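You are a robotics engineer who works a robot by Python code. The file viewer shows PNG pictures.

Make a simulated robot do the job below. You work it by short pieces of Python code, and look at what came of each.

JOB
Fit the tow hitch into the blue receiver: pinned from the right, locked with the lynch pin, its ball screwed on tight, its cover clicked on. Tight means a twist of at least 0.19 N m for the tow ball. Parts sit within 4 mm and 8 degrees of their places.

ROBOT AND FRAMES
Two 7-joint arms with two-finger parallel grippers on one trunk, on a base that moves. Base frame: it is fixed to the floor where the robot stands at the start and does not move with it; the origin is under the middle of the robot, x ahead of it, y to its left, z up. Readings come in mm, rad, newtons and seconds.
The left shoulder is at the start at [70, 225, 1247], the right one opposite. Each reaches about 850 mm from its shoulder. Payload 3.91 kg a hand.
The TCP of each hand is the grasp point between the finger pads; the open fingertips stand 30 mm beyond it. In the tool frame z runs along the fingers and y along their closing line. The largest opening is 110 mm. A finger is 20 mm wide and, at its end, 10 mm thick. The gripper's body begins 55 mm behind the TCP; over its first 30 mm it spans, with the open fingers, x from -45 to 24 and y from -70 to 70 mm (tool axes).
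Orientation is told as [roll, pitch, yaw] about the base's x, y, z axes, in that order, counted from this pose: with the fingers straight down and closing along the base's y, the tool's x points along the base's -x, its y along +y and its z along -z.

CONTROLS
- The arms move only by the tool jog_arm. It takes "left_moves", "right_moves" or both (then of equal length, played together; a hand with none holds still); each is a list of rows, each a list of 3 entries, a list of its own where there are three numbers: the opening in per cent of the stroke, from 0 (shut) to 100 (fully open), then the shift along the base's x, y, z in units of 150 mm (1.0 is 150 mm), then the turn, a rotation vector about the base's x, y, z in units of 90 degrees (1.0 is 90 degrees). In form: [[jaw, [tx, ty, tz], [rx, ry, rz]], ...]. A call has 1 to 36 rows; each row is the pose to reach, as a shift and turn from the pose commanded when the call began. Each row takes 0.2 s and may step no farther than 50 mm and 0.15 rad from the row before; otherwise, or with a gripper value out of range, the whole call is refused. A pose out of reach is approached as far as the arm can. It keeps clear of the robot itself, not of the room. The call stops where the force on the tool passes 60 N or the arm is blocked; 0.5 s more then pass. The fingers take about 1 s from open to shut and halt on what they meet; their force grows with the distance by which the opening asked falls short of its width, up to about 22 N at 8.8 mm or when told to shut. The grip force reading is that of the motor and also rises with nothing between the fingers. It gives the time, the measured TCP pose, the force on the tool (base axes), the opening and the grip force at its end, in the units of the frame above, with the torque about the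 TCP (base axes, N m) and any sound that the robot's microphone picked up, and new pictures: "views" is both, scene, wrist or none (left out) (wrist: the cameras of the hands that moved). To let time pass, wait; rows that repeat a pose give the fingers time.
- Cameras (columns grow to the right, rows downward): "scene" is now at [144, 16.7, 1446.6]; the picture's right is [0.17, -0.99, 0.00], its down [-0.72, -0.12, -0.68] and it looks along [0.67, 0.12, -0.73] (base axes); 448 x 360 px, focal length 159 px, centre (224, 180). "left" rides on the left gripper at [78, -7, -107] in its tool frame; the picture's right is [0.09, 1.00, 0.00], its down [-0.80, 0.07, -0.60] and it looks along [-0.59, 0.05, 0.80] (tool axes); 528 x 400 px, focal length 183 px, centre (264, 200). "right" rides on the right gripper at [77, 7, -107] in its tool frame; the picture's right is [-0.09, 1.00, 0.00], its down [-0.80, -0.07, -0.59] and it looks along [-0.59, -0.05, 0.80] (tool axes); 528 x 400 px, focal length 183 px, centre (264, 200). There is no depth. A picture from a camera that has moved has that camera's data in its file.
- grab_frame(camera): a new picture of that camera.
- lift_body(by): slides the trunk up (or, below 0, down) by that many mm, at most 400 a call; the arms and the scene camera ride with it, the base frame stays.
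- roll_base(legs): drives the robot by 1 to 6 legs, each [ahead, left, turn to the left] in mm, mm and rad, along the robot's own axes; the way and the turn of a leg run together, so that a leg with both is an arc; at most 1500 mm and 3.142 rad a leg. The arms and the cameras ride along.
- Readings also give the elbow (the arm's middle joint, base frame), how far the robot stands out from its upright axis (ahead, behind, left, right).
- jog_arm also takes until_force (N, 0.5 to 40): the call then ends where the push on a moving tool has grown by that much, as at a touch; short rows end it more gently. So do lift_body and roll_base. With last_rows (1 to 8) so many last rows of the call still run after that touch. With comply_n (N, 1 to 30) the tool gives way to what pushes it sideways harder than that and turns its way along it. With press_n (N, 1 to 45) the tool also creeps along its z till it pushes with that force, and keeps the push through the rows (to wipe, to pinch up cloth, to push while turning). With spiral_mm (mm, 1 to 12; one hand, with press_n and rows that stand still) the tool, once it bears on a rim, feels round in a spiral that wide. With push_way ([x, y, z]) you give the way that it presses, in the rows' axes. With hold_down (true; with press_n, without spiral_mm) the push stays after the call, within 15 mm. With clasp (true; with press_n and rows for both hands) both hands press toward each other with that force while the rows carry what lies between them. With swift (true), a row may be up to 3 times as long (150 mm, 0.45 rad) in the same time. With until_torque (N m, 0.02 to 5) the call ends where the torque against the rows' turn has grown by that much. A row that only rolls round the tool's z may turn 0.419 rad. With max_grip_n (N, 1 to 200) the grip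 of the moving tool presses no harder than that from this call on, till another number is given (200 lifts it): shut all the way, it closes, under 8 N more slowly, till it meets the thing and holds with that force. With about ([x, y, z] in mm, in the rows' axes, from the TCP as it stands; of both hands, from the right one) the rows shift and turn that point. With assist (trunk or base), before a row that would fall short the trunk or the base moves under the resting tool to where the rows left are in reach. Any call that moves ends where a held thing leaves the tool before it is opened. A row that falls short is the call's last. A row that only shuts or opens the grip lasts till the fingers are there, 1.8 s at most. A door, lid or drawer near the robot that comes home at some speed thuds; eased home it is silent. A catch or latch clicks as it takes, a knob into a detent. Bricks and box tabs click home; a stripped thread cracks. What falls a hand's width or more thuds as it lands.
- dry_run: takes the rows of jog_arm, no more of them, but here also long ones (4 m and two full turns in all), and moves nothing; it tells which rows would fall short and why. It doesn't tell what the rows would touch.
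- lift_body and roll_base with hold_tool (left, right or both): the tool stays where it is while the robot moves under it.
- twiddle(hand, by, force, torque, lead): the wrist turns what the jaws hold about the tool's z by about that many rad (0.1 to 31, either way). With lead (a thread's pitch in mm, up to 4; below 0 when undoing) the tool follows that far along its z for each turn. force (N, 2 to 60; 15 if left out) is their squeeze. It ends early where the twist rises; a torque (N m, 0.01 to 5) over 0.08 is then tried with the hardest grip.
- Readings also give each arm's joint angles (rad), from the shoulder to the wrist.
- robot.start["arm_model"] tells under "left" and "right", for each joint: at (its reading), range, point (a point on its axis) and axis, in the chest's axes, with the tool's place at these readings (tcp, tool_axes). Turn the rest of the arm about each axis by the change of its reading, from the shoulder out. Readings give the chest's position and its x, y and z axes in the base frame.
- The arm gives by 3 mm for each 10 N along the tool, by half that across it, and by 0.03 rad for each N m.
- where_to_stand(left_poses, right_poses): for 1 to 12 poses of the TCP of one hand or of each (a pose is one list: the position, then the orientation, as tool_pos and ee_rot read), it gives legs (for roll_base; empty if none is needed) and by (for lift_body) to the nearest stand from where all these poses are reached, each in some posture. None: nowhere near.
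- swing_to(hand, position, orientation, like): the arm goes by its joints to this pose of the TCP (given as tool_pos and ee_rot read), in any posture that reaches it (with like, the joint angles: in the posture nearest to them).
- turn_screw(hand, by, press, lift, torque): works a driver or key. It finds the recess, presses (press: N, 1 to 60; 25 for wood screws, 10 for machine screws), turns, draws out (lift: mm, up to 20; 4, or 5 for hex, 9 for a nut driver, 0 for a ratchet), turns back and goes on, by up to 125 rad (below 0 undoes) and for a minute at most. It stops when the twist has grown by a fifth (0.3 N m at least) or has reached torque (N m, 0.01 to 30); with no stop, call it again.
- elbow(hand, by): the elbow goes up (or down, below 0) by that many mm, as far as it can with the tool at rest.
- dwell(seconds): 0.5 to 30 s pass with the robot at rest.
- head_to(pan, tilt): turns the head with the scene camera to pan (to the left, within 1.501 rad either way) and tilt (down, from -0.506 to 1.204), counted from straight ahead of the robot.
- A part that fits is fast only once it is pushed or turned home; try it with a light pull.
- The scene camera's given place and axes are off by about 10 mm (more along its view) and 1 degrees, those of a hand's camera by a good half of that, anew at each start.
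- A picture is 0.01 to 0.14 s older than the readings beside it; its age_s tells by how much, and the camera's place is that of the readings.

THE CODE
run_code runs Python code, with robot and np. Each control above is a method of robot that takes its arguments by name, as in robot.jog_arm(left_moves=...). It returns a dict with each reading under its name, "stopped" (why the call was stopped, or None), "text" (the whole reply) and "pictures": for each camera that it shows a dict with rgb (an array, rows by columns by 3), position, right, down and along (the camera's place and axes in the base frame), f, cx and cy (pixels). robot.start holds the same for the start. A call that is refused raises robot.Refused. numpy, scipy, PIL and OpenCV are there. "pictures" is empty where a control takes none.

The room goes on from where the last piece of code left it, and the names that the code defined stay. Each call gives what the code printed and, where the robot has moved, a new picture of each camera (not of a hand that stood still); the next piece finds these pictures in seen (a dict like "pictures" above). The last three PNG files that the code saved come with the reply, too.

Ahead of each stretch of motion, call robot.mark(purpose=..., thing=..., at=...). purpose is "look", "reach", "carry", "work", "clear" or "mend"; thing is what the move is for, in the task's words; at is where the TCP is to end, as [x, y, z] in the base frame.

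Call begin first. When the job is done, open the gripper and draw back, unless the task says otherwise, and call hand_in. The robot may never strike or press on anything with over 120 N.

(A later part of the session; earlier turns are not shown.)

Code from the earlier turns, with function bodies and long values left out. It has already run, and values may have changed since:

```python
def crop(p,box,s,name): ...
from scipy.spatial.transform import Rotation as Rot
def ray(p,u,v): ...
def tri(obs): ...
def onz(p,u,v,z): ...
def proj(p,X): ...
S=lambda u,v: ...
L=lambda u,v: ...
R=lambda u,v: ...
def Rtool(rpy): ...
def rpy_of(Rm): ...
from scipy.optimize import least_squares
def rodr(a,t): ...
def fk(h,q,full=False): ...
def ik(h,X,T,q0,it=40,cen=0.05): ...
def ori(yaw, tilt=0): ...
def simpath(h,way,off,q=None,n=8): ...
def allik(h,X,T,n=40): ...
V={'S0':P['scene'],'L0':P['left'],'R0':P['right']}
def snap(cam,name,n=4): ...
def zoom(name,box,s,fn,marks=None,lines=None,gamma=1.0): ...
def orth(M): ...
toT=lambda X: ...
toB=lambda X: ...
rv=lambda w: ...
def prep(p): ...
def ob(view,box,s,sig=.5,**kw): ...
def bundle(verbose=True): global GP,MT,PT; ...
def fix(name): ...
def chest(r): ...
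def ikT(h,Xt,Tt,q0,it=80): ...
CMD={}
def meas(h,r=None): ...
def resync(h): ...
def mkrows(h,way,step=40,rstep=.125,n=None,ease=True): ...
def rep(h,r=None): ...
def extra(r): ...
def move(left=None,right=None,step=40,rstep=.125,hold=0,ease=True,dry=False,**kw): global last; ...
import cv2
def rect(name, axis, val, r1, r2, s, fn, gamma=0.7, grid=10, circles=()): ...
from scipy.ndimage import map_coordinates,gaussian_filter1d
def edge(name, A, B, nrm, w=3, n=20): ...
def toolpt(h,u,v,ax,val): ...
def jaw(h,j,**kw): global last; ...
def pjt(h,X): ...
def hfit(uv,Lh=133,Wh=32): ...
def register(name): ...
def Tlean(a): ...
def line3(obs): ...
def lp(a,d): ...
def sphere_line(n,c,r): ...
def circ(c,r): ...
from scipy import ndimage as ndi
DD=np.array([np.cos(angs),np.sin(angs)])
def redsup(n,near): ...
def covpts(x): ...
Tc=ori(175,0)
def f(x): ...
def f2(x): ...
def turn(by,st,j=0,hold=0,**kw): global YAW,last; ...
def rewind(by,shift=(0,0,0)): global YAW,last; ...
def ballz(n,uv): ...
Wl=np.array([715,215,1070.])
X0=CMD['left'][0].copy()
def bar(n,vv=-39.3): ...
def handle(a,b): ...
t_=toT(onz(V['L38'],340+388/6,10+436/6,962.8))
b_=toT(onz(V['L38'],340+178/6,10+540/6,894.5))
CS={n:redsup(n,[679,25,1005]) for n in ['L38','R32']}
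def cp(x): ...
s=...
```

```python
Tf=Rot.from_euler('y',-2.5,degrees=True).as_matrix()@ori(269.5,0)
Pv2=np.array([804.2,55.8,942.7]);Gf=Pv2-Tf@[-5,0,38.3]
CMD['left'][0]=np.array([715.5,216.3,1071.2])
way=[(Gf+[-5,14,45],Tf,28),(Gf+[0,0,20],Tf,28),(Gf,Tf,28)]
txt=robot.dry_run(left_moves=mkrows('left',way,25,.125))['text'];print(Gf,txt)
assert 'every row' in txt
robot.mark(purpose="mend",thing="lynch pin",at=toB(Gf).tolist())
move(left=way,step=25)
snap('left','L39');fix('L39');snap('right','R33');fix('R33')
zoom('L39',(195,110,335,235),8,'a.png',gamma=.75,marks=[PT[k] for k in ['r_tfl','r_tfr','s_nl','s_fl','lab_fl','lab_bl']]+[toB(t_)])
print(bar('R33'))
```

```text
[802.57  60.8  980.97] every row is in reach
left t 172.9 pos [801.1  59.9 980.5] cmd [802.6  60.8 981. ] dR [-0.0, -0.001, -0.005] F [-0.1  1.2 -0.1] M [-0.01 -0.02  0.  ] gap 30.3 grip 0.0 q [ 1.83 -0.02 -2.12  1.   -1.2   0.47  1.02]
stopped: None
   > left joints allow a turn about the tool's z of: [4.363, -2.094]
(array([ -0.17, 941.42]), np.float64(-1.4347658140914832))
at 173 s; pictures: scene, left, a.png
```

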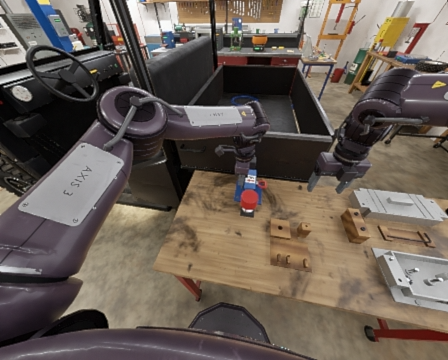

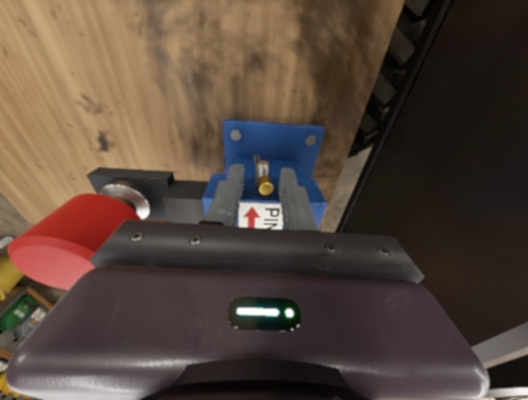

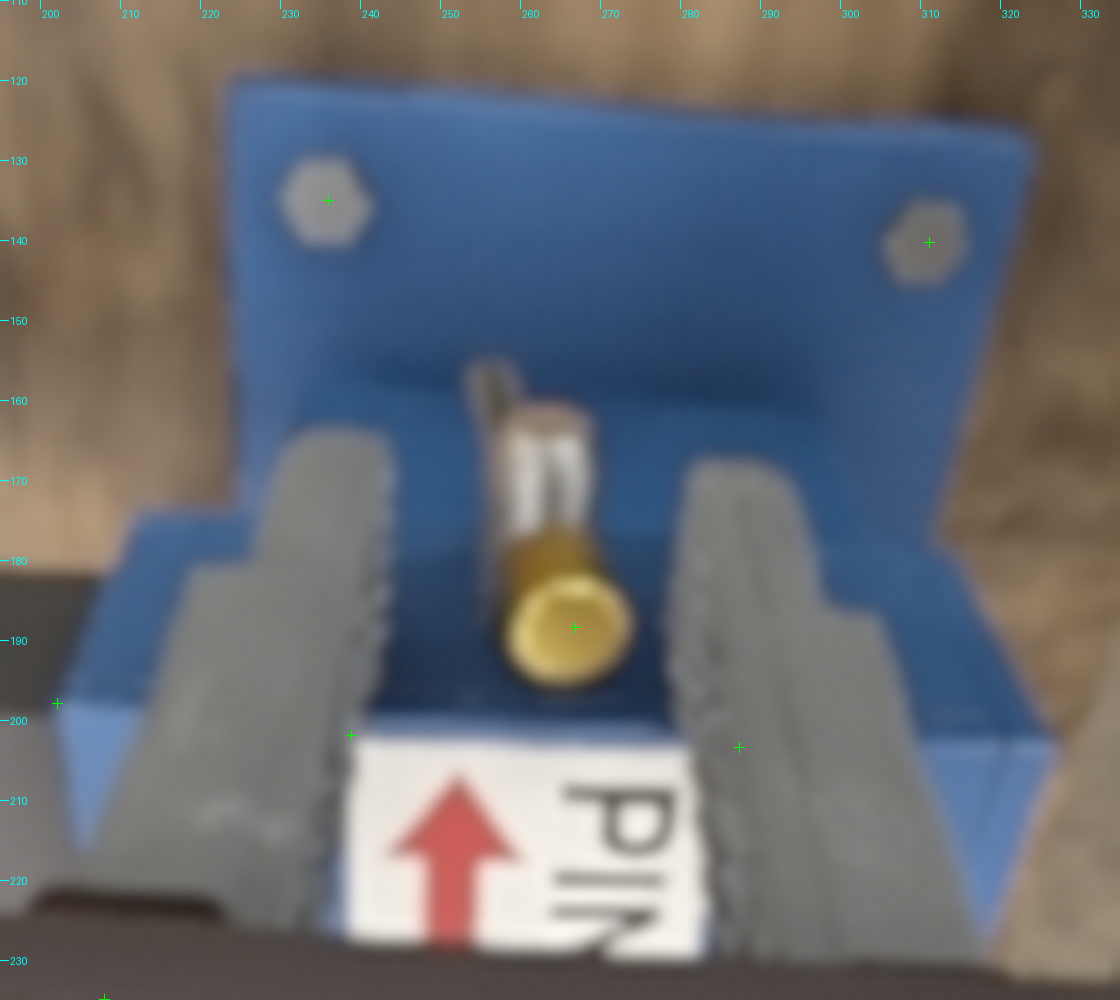

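```python
top=toolpt('left',195+568/8,110+631/8,2,18.2);bot=toolpt('left',195+491/8,110+372/8,2,86);mid=top+(bot-top)*(38-18.2)/(86-18.2)
print(top,bot,mid,toolpt('left',195+542/8,110+470/8,2,38))
du=float(np.clip(mid[1]-0.4,-1,2));X0=CMD['left'][0]+[du,0.6,0];print(du)
move(left=[(X0,Tf,0)],ease=False,hold=5)
snap('left','L40');fix('L40');snap('right','R34');fix('R34')
zoom('L40',(195,110,335,235),8,'a.png',gamma=.75)
k,_=bar('R34');print(k,np.degrees(np.arctan(k[0])));rect('R34','v',-39.5,(775,835),(965,920),14,'c.png',grid=5)
```

```text
[-5.28  3.84 18.2 ] [-6.4  -6.35 86.  ] [-5.61  0.86 38.  ] [ 2.83  0.39 38.  ]
0.463001725243782
left t 175.3 pos [801.3  60.2 980.9] cmd [803.   61.4 981. ] dR [-0.0, -0.001, -0.005] F [ 0.1 -0.   0. ] M [-0.01 -0.01  0.  ] gap 10.4 grip 21.7 q [ 1.83 -0.02 -2.12  1.   -1.2   0.47  1.02]
stopped: None
   > left_mean force: [-0.04, 0.04, 0.08]
   > right_mean force: [-0.16, -0.18, 0.04]
   > left joints allow a turn about the tool's z of: [4.363, -2.094]
[ -0.11 941.42] -6.322510840483754
at 175 s; pictures: scene, left, a.png, c.png
```

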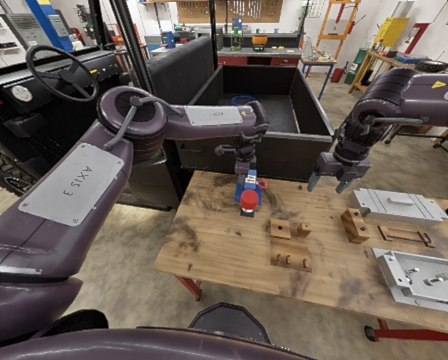

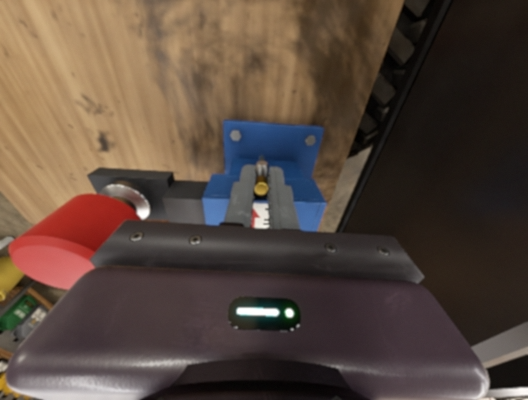

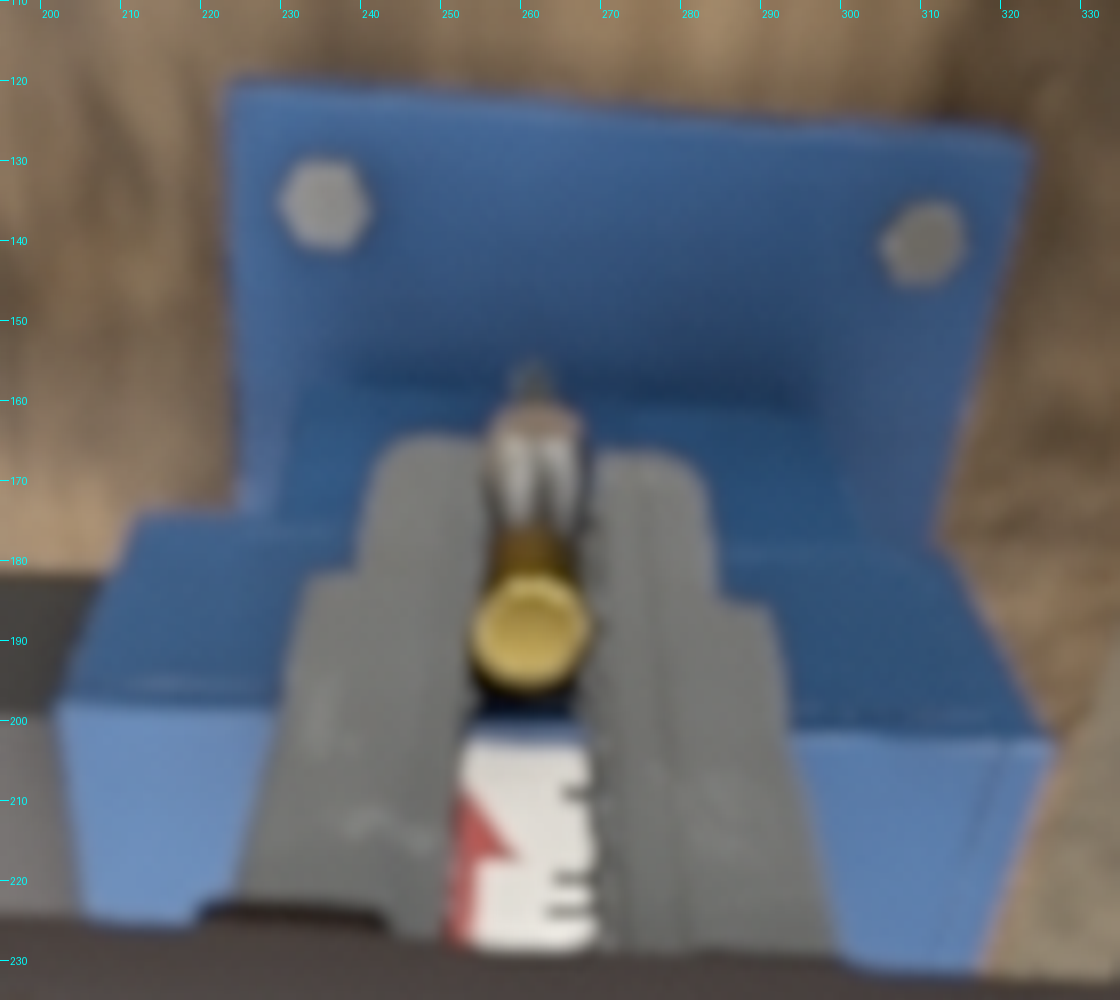

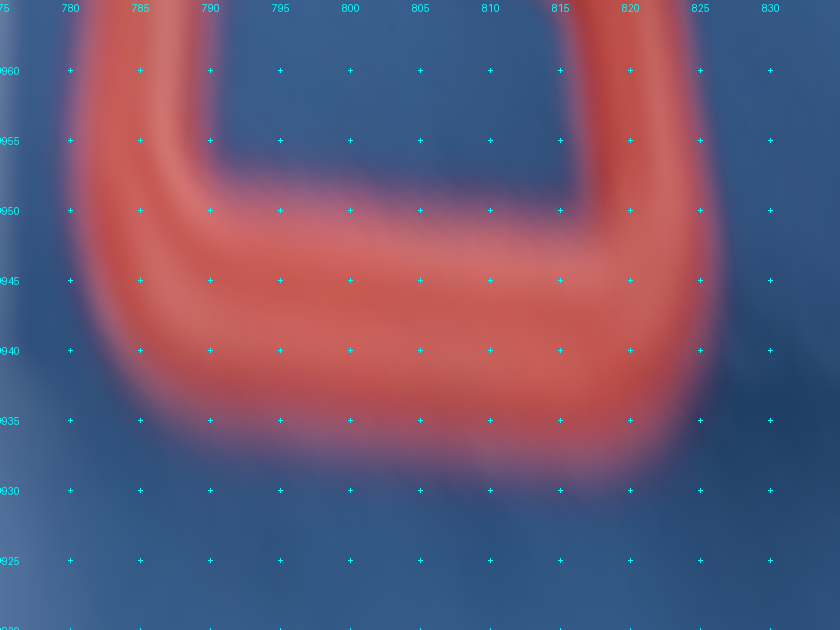

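```python
Pv3=CMD['left'][0]+Tf@[-5.6,0,38]+[0.5,0,0]
def lq(a,dz=0,j=0):
    T=Rot.from_euler('y',-a,degrees=True).as_matrix()@ori(269.5,0);return (Pv3-T@[-5.6,0,38+dz],T,j)
move(left=[lq(6.5),lq(10.5)],step=2,rstep=.025)
snap('left','L41');fix('L41');snap('right','R35');fix('R35')
zoom('L41',(195,110,335,235),8,'a.png',gamma=.75)
k,_=bar('R35');print(k,np.degrees(np.arctan(k[0])));rect('R35','v',-39.5,(775,835),(965,920),14,'c.png',grid=5)
```

```text
left t 177.1 pos [797.3  60.9 980.3] cmd [798.3  61.4 980.4] dR [-0.002, 0.0, -0.006] F [ 0.6 -0.2  0.1] M [ 0.03 -0.01  0.02] gap 10.4 grip 21.9 q [ 1.85  0.09 -2.07  1.22 -1.13  0.25  1.14]
stopped: None
   > left joints allow a turn about the tool's z of: [4.538, -2.094]
[  0.01 941.81] 0.8502216002558729
at 177 s; pictures: scene, left, a.png, c.png
```

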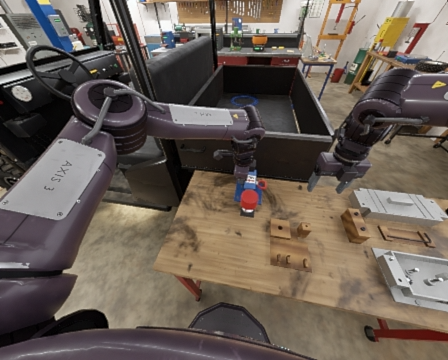

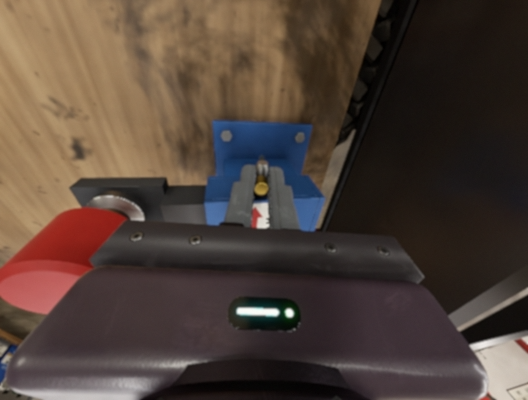

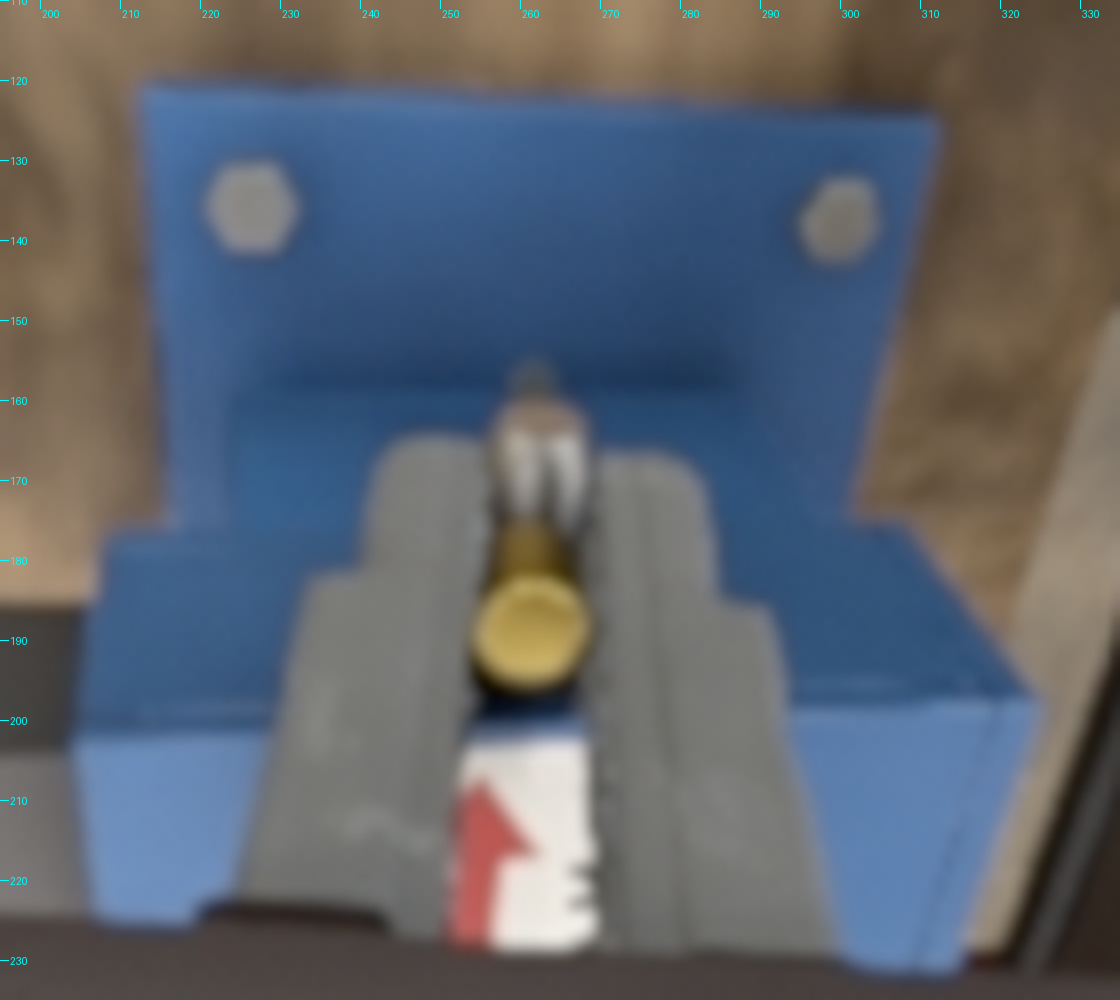

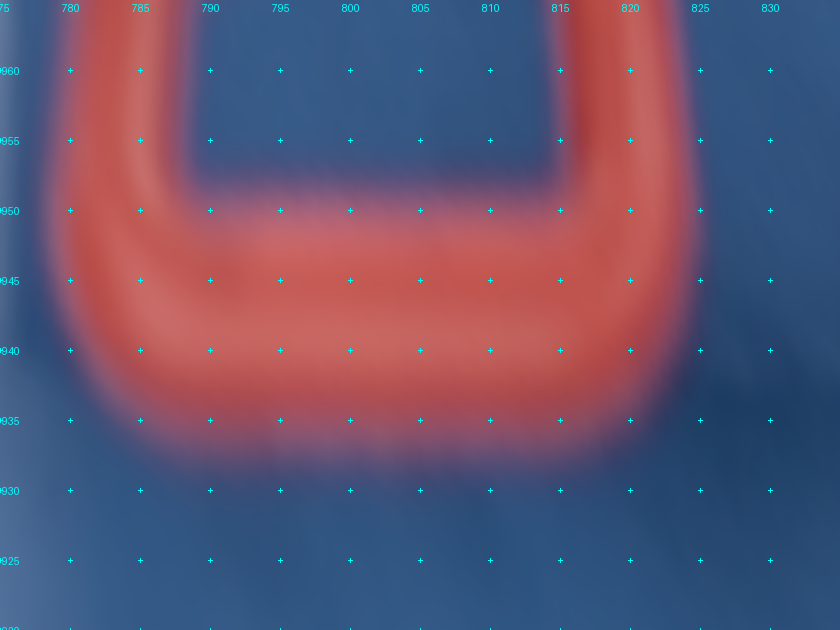

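```python
move(left=[lq(14.5)],step=2,rstep=.025)
snap('right','R36');fix('R36');k,_=bar('R36');print(k,np.degrees(np.arctan(k[0])))
move(left=[lq(8),lq(1.5,-0.7)],step=3,rstep=.04)
snap('left','L42');fix('L42');snap('right','R37');fix('R37')
zoom('L42',(195,110,335,235),8,'a.png',gamma=.75)
k,_=bar('R37');print(k,np.degrees(np.arctan(k[0])));rect('R37','v',-39.5,(775,835),(965,920),14,'c.png',grid=5)
```

```text
left t 178.2 pos [795.2  60.4 979.6] cmd [795.7  61.4 979.8] dR [0.003, 0.001, -0.006] F [-0.4 -0.1  1. ] M [ 0.02 -0.03 -0.03] gap 10.4 grip 22.3 q [ 1.87  0.12 -2.08  1.31 -1.08  0.17  1.21]
stopped: None
   > left joints allow a turn about the tool's z of: [4.538, -2.094]
[  0.1 943.1] 5.431347872610656
left t 180.2 pos [803.7  60.7 980.2] cmd [804.2  61.4 980.3] dR [-0.004, 0.001, -0.004] F [ 0.  -0.2  0.3] M [0.02 0.01 0.  ] gap 10.4 grip 22.4 q [ 1.82 -0.04 -2.14  0.95 -1.21  0.51  1.  ]
stopped: None
   > left joints allow a turn about the tool's z of: [4.363, -2.094]
[  0.23 943.53] 13.078746596896904
at 180 s; pictures: scene, left, a.png, c.png
```

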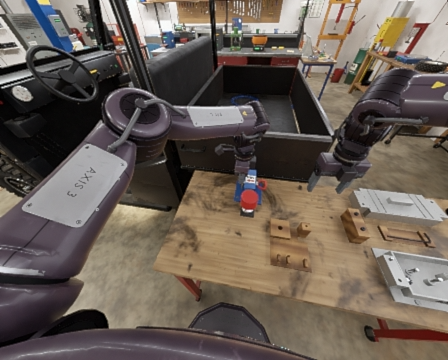

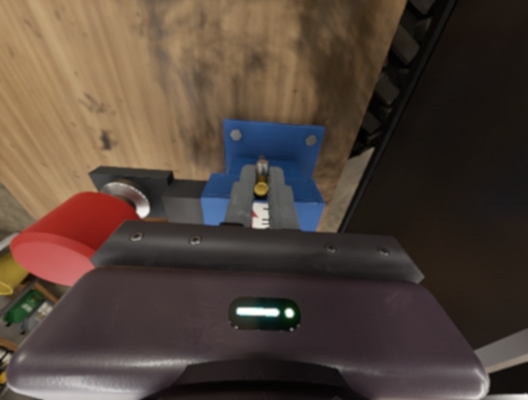

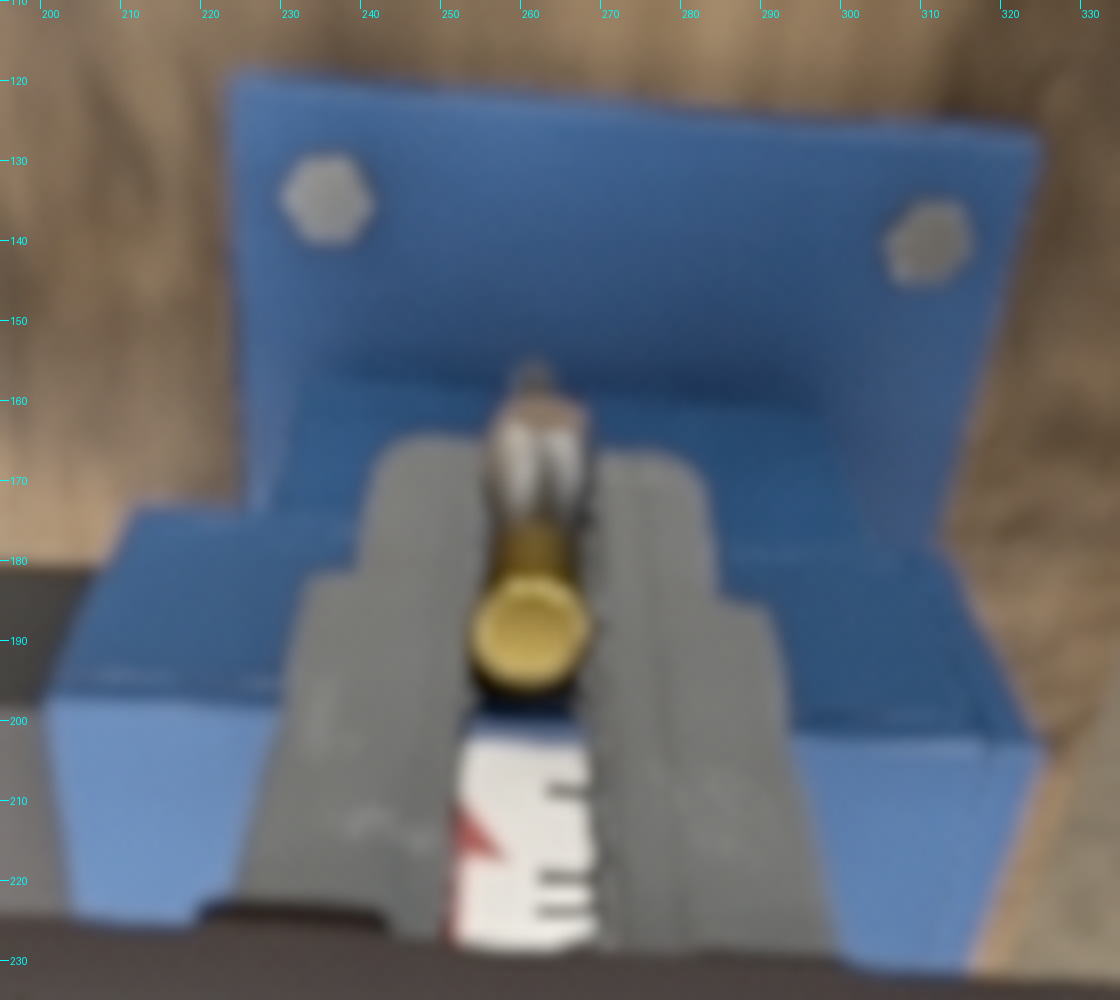

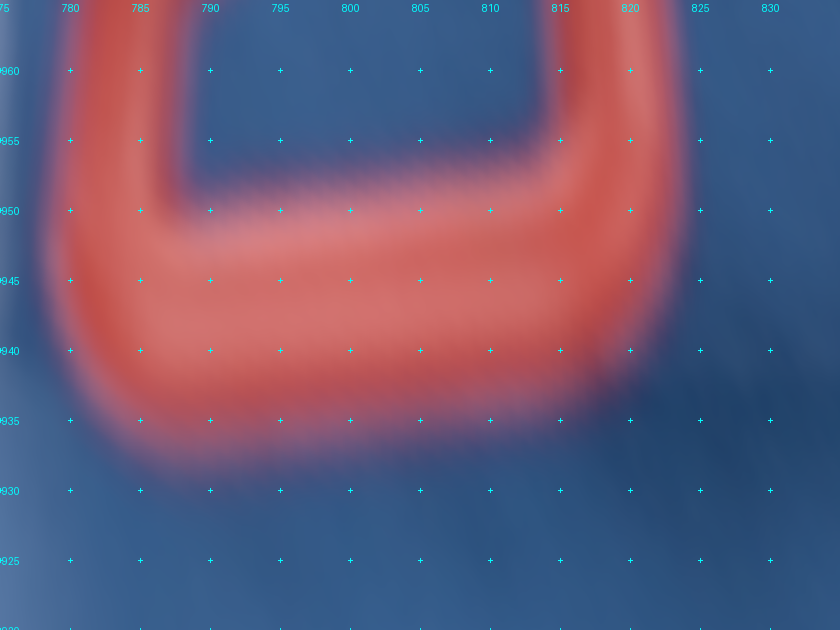

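```python
def track(name,ref):
    a=cv2.resize(V[ref]['rgb'].astype(np.float32),None,fx=5,fy=5,interpolation=cv2.INTER_CUBIC);b=cv2.resize(V[name]['rgb'].astype(np.float32),None,fx=5,fy=5,interpolation=cv2.INTER_CUBIC)
    sh=[]
    for x,y in [(681,439),(763,492),(860,280)]:
        m=cv2.matchTemplate(b[y-70:y+70,x-70:x+70],a[y-50:y+50,x-50:x+50],cv2.TM_CCOEFF_NORMED);j=np.unravel_index(m.argmax(),m.shape);sh.append((j[1]-20,j[0]-20))
    return np.median(sh,0)/5
def redmap(n): 
    a=V[n]['rgb'].astype(float);return (a[...,0]-a[...,2])/(a[...,0]+a[...,2]+1)
def hpose(n):
    sh=track(n,'R32');Rm=redmap(n);p=V['R32']
    def mid(G,t):
        uv=proj(p,toB(G))-.5+sh;r=map_coordinates(Rm,[uv[:,1],uv[:,0]],order=1);m=r>0.02;lab,_=ndi.label(m);m=lab==lab[len(t)//2];return t[m].mean()
    t=np.arange(-9,9,.02);cs=[]
    for v in [-24,-26,-28,-30]:
        cs.append([u+mid(np.c_[u+t,0*t+v,0*t+943],t) for u in (785,822)])
    uc=np.mean(cs);t=np.arange(-16,16,.02);us=uc+np.linspace(-9,9,10)
    zs=[942+mid(np.c_[0*t+u,0*t-39.3,942+t],t) for u in us];k=np.polyfit(us-uc,zs,1)
    print(n,'handle u %.1f'%uc,'app roll %.1f'%np.degrees(np.arctan(k[0])),'z %.1f'%k[1],sh)
for n in ['R28','R32','R33','R34','R35','R36','R37']:hpose(n)
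snap('right','R38');fix('R38');hpose('R38')
for n in ['L39','L40','L41','L42']:print(n,toT(V[n]['X']+V[n]['T']@[-5.6,0,38]))
for a in [-4,-7,-9]: move(left=[lq(a)],step=3,rstep=.04,dry=True)
```

```text
R28 handle u 804.0 app roll -9.7 z 941.1 [-0.2  0.6]
R32 handle u 803.7 app roll -9.5 z 941.2 [0. 0.]
R33 handle u 803.6 app roll -9.5 z 941.5 [-0.8  0. ]
R34 handle u 803.9 app roll -6.3 z 941.6 [-0.6  0.2]
R35 handle u 802.7 app roll 0.1 z 942.0 [-0.6  0.2]
R36 handle u 802.6 app roll 4.3 z 943.0 [-0.8  0. ]
R37 handle u 802.3 app roll 8.0 z 942.8 [-0.8  0. ]
R38 handle u 802.3 app roll 8.0 z 942.8 [-0.8  0. ]
L39 [803.38  55.24 942.73]
L40 [803.57  55.58 943.16]
L41 [805.17  55.84 943.52]
L42 [805.87  54.56 942.96]
4 rows every row is in reach
5 rows every row is in reach
6 rows every row is in reach
at 180 s; pictures: scene
```

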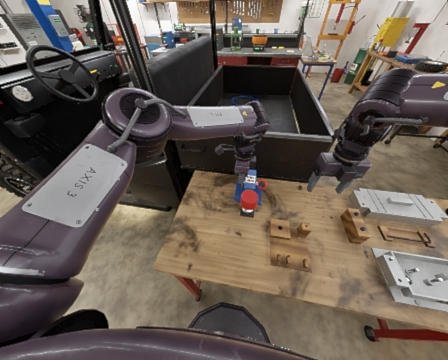

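```python
Pv3=Pv3+[-0.6,0,0]
move(left=[lq(-2,0.8),lq(-6.5,0.8)],step=2,rstep=.016)
snap('left','L43');fix('L43');snap('right','R39');fix('R39');hpose('R39')
zoom('L43',(195,110,335,235),8,'a.png',gamma=.75);rect('R39','v',-39.5,(775,835),(965,920),14,'c.png',grid=5)
```

```text
left t 183.6 pos [808.5  59.2 981.8] cmd [809.   61.4 981.5] dR [-0.001, 0.003, -0.001] F [0.2 0.  0.6] M [ 0.    0.01 -0.01] gap 10.4 grip 21.8 q [ 1.79 -0.23 -2.4   0.66 -1.23  0.9   0.89]
stopped: None
   > left joints allow a turn about the tool's z of: [4.189, -2.269]
R39 handle u 803.2 app roll -1.1 z 941.2 [-0.6  0. ]
at 184 s; pictures: scene, left, a.png, c.png
```

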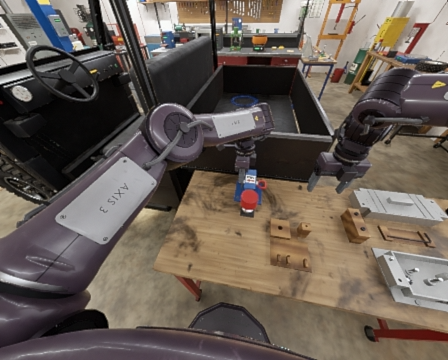

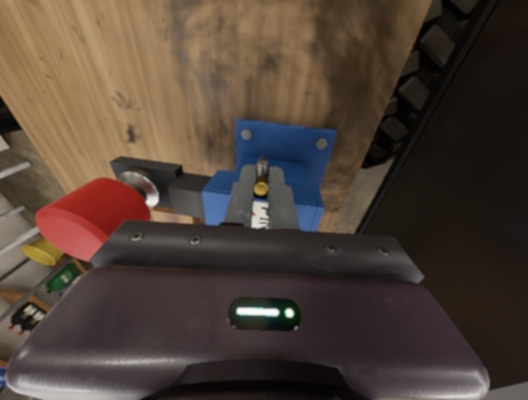

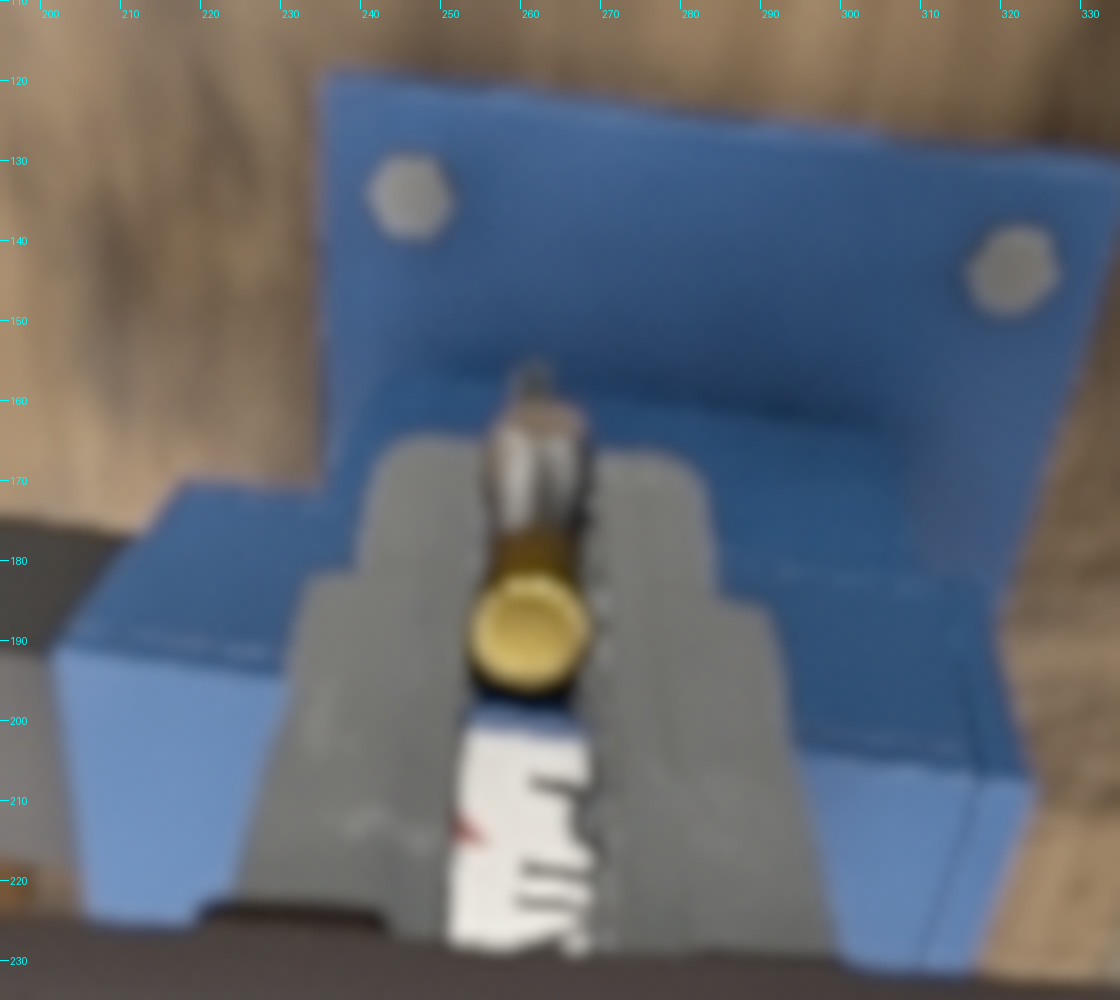

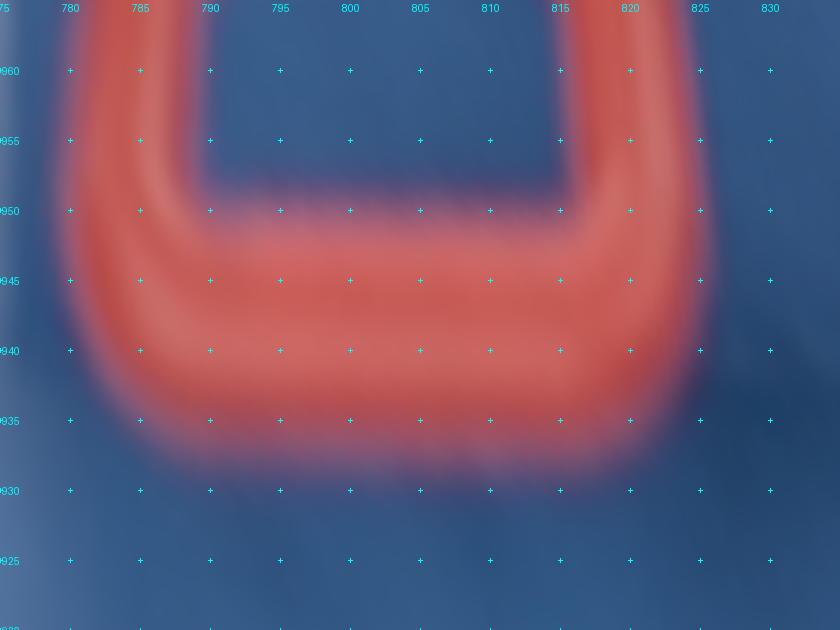

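```python
move(left=[lq(-1.5,0.2)],step=2,rstep=.016)
snap('left','L44');fix('L44');snap('right','R40');fix('R40');hpose('R40')
rect('R40','v',-39.5,(775,835),(965,920),14,'c.png',grid=5)
```

```text
left t 185.5 pos [804.8  60.8 981.8] cmd [805.6  61.4 981.2] dR [-0.005, -0.001, -0.003] F [-0.4  0.4 -0.2] M [0.04 0.   0.  ] gap 10.4 grip 21.7 q [ 1.83 -0.09 -2.21  0.88 -1.2   0.63  0.98]
stopped: None
   > left joints allow a turn about the tool's z of: [4.363, -2.269]
R40 handle u 805.0 app roll -7.0 z 941.2 [-0.4  0.2]
at 186 s; pictures: scene, left, c.png
```

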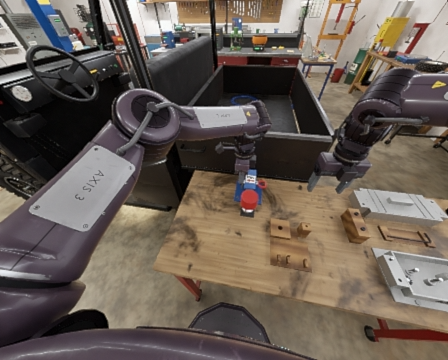

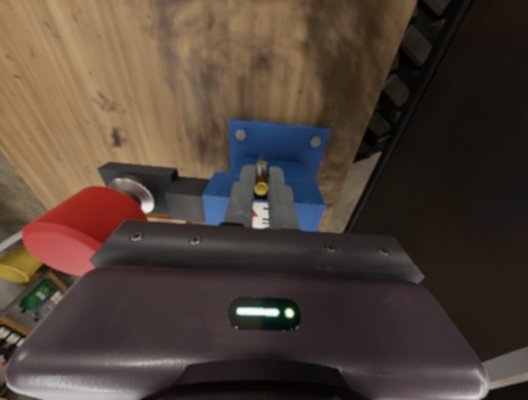

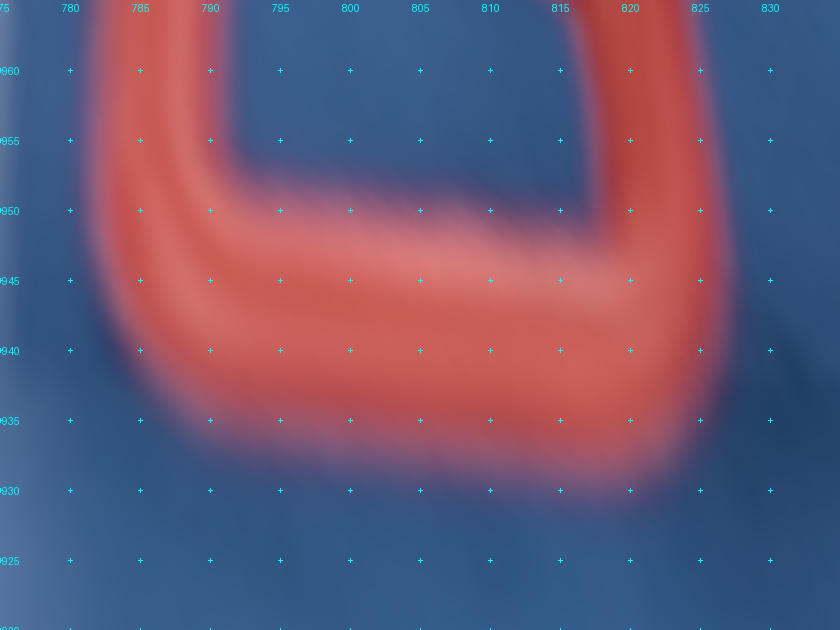

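```python
def bar2(n,vv=-39.3,uc=804):
    a=V[n]['rgb'].astype(float);Rm=1-a[...,1]/(a[...,0]+1);t=np.arange(-16,16,.02);us=uc+np.linspace(-8,8,9);zs=[]
    for u in us:
        uv=proj(V[n],toB(np.c_[0*t+u,0*t+vv,942+t]))-.5;r=map_coordinates(Rm,[uv[:,1],uv[:,0]],order=1);m=r>.36;lab,_=ndi.label(m);m=lab==lab[len(t)//2];zs.append(942+t[m].mean())
    k=np.polyfit(us-uc,zs,1);c=toT(V[n]['position']);print(n,'app %.1f z %.1f g %.2f'%(np.degrees(np.arctan(k[0])),k[1],(c[2]-942)/(c[1]-vv)))
for n in ['L17','L18','L19','L20','L21','L22','L24','L38']:bar2(n)
snap('right','R41');fix('R41');hpose('R41')
zoom('R18',(400,210,528,290),10,'a.png',gamma=.8)
zoom('R8',(228,36,268,66),24,'b.png',gamma=.5)
zoom('L44',(195,110,335,235),8,'c.png',gamma=.75)
```

```text
L17 app 0.0 z 943.9 g 0.79
L18 app 11.8 z 941.1 g 0.79
L19 app 11.4 z 940.9 g 0.79
L20 app 11.5 z 940.9 g 0.78
L21 app 11.1 z 940.6 g 0.78
L22 app 1.6 z 940.0 g 0.78
L24 app 1.5 z 942.4 g 0.79
L38 app -10.0 z 944.5 g 0.99
R41 handle u 805.0 app roll -7.0 z 941.2 [-0.4  0.2]
at 186 s; pictures: a.png, b.png, c.png
```

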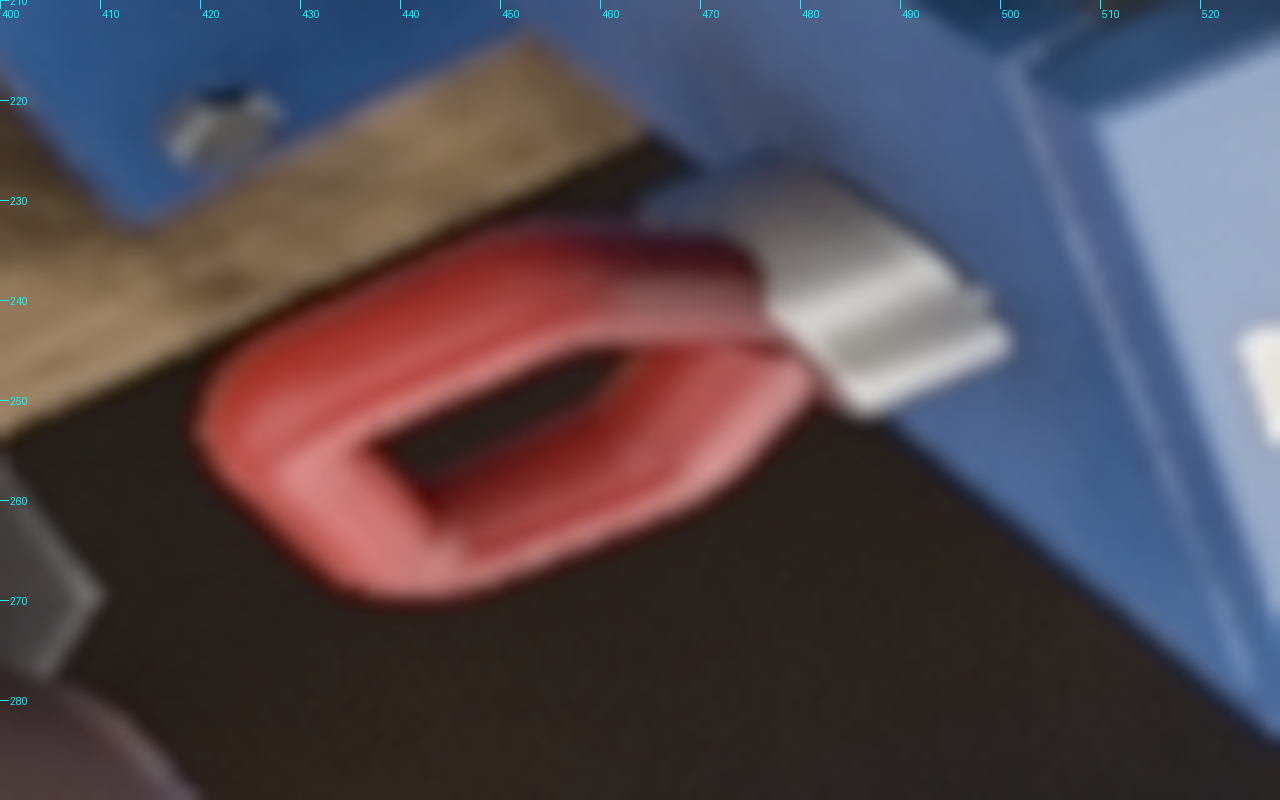

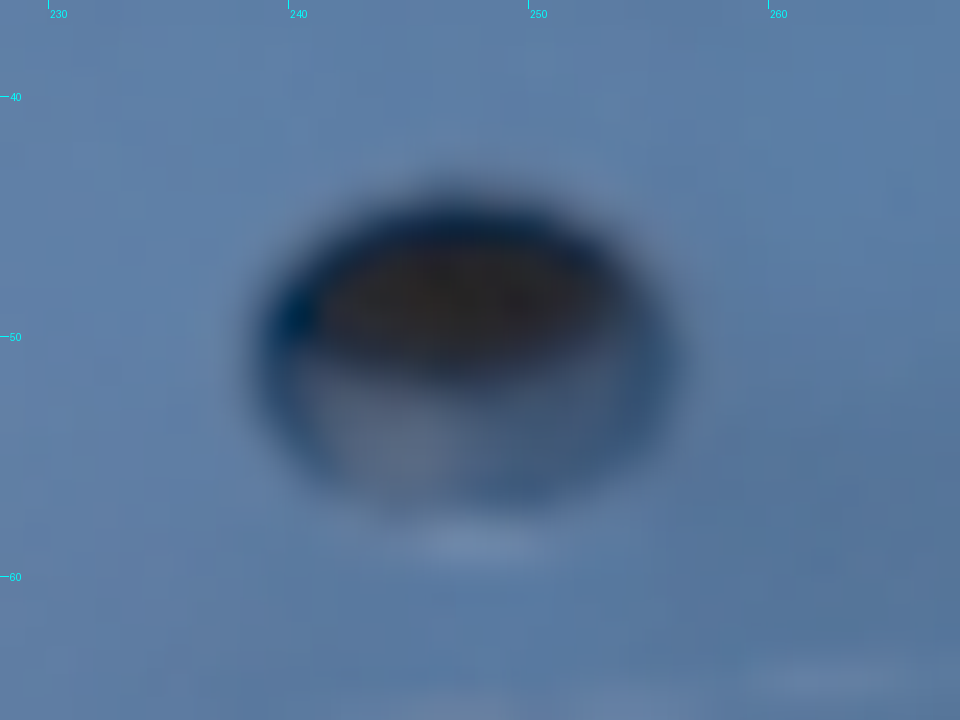

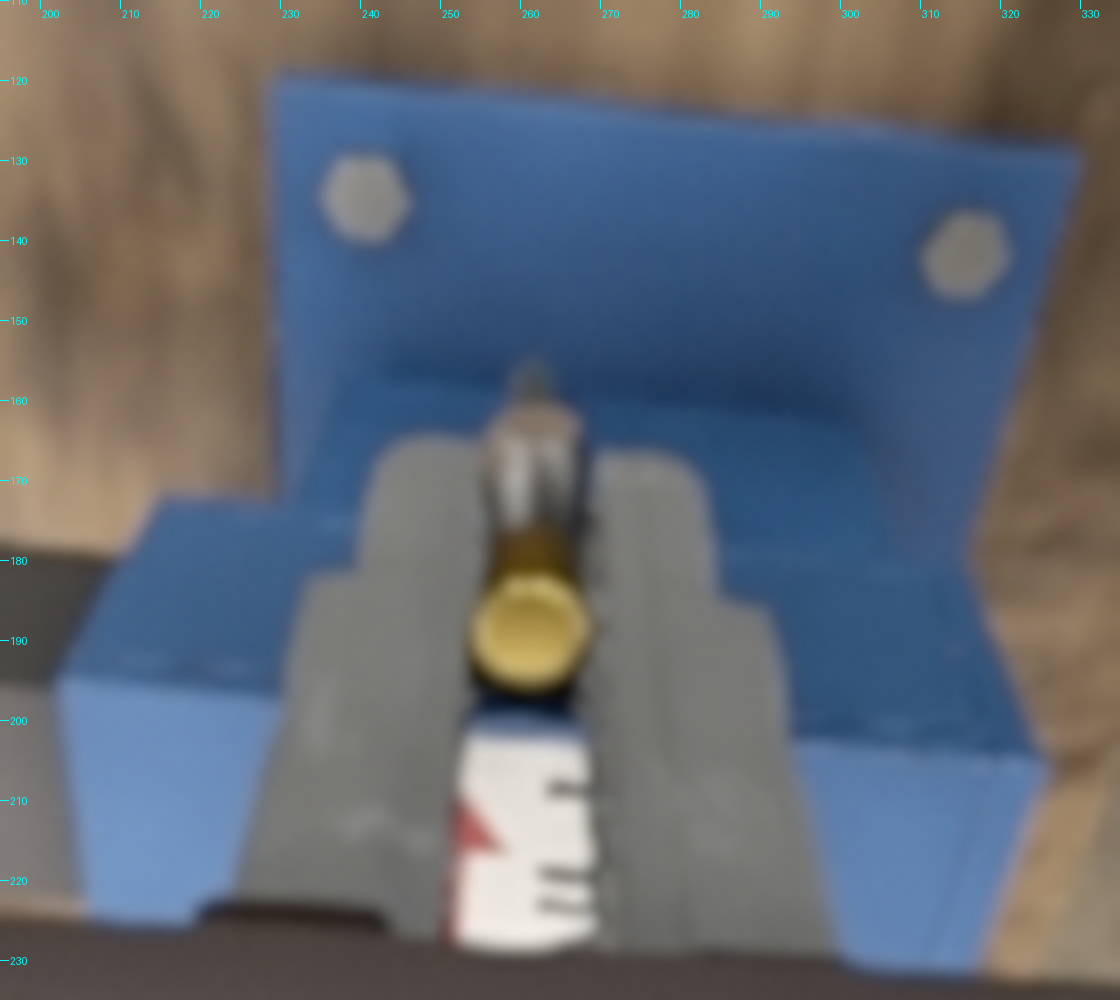

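```python
def onu(n,uv,u):
    o,d=ray(V[n],*uv);o=toT(o);d=toT(d);return o+d*(u-o[0])/d[0]
a=(onu('R18',(438,229+0.0*0+9.3),785.3)+onu('R18',(443.5,251.3),785.3))/2
b=(onu('R18',(454,253.8),822.7)+onu('R18',(458,264.8),822.7))/2
print(a,b,np.degrees(np.arctan2(b[2]-a[2],37.4)))
rect('R18','u',785.3,(10,-50),(965,925),14,'a.png',grid=5);rect('R18','u',822.7,(10,-50),(965,915),14,'b.png',grid=5)
```

```text
[785.3  -28.31 944.96] [822.7  -25.52 942.07] -4.405137609236111
at 186 s; pictures: a.png, b.png
```

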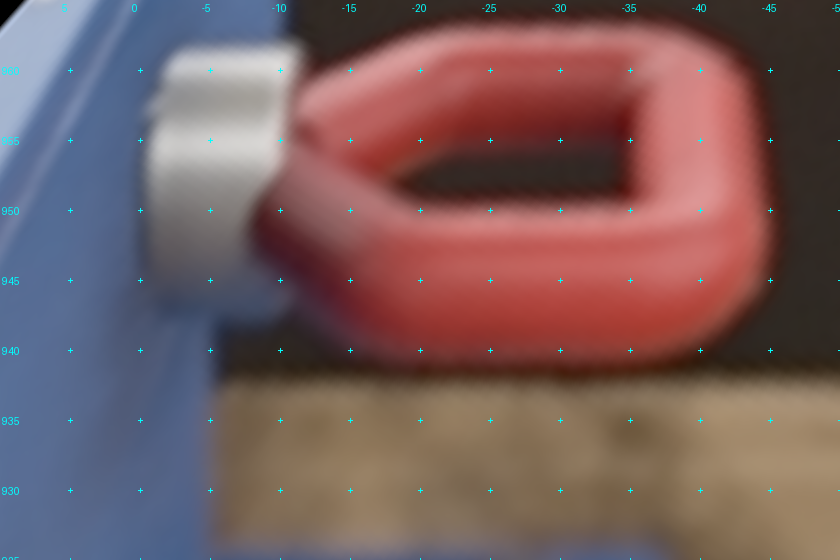

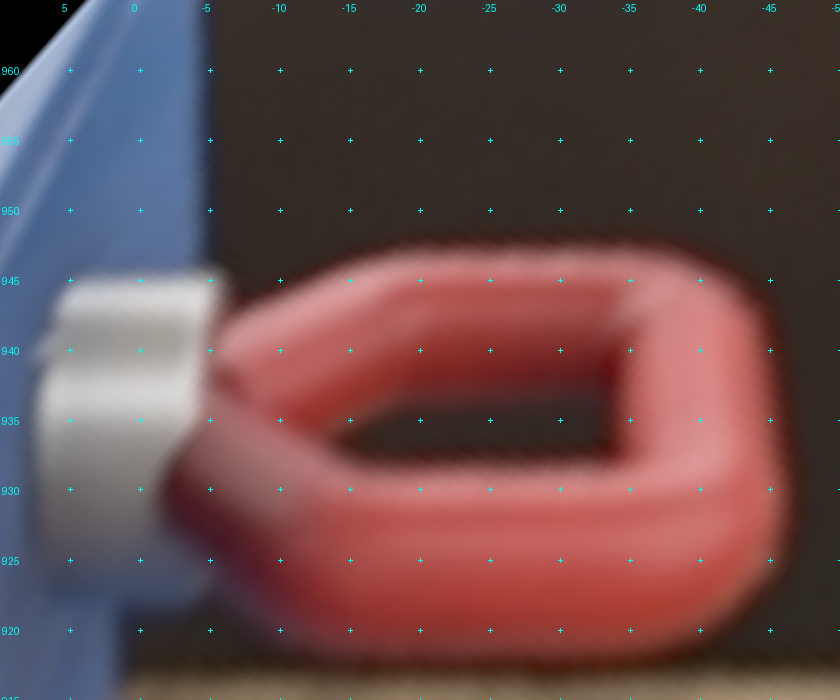

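```python
Pv3=Pv3+[0.6,0,0]
move(left=[lq(2,-0.8),lq(6.5,-0.8)],step=2,rstep=.02)
snap('right','R42');fix('R42');hpose('R42')
move(left=[lq(4.5,-2),lq(0.5,-2.3)],step=1,rstep=.025)
snap('left','L45');fix('L45');snap('right','R43');fix('R43');hpose('R43')
rect('R43','v',-39.5,(775,835),(965,920),14,'c.png',grid=5)
```

```text
left t 187.5 pos [799.   61.  980.5] cmd [801.   61.4 980. ] dR [-0.006, -0.001, -0.004] F [ 1.8 -0.5  1.4] M [-0.02  0.    0.02] gap 10.4 grip 22.0 q [ 1.86  0.04 -2.12  1.14 -1.13  0.38  1.11]
stopped: None
   > left joints allow a turn about the tool's z of: [4.363, -2.094]
R42 handle u 805.2 app roll -0.6 z 943.4 [-0.6  0.2]
left t 189.1 pos [802.8  60.9 979.1] cmd [804.9  61.4 978.7] dR [-0.003, -0.004, -0.002] F [-0.2 -0.1  3.7] M [-0.04 -0.04  0.02] gap 10.4 grip 22.0 q [ 1.83 -0.05 -2.17  0.95 -1.19  0.55  1.01]
stopped: None
   > left joints allow a turn about the tool's z of: [4.363, -2.094]
R43 handle u 805.0 app roll -3.7 z 944.0 [-0.6  0. ]
at 189 s; pictures: scene, c.png
```

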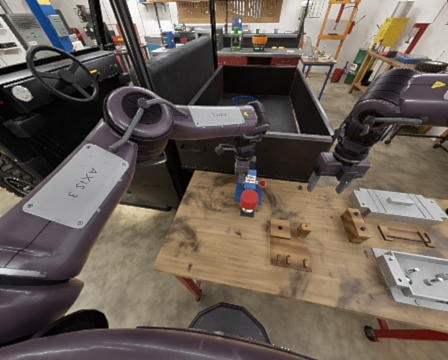

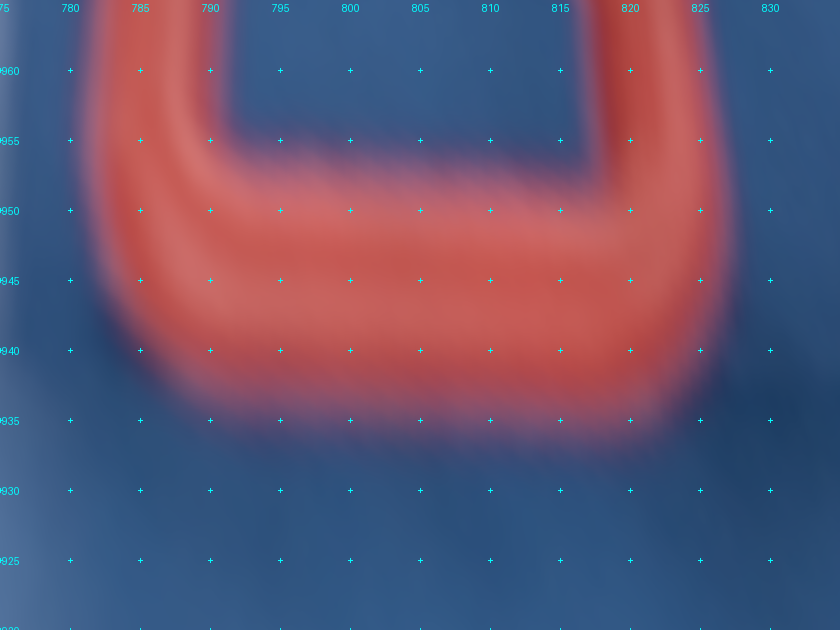

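```python
X0,T0_,_=CMD['left'];Wl=np.array([735,215,1070.])
robot.mark(purpose="clear",thing="lynch pin",at=toB(Wl).tolist())
move(left=[(X0+[0,0.3,1.5],T0_,26)],ease=False,hold=3)
snap('right','R44');fix('R44');hpose('R44');snap('left','L46');fix('L46')
zoom('L46',(195,110,335,235),8,'a.png',gamma=.75)
```

```text
left t 190.7 pos [804.8  60.2 980.2] cmd [804.9  61.7 980.2] dR [-0.001, -0.003, -0.002] F [ 1.  -0.9  0. ] M [ 0.    0.01 -0.02] gap 28.4 grip 0.1 q [ 1.83 -0.06 -2.18  0.93 -1.19  0.56  1.01]
stopped: None
   > left_mean force: [-0.07, -0.06, 0.22]
   > right_mean force: [-0.01, 0.15, 0.06]
   > left joints allow a turn about the tool's z of: [4.363, -2.094]
R44 handle u 804.9 app roll -6.5 z 942.8 [-0.6  0. ]
at 191 s; pictures: scene, left, a.png
```

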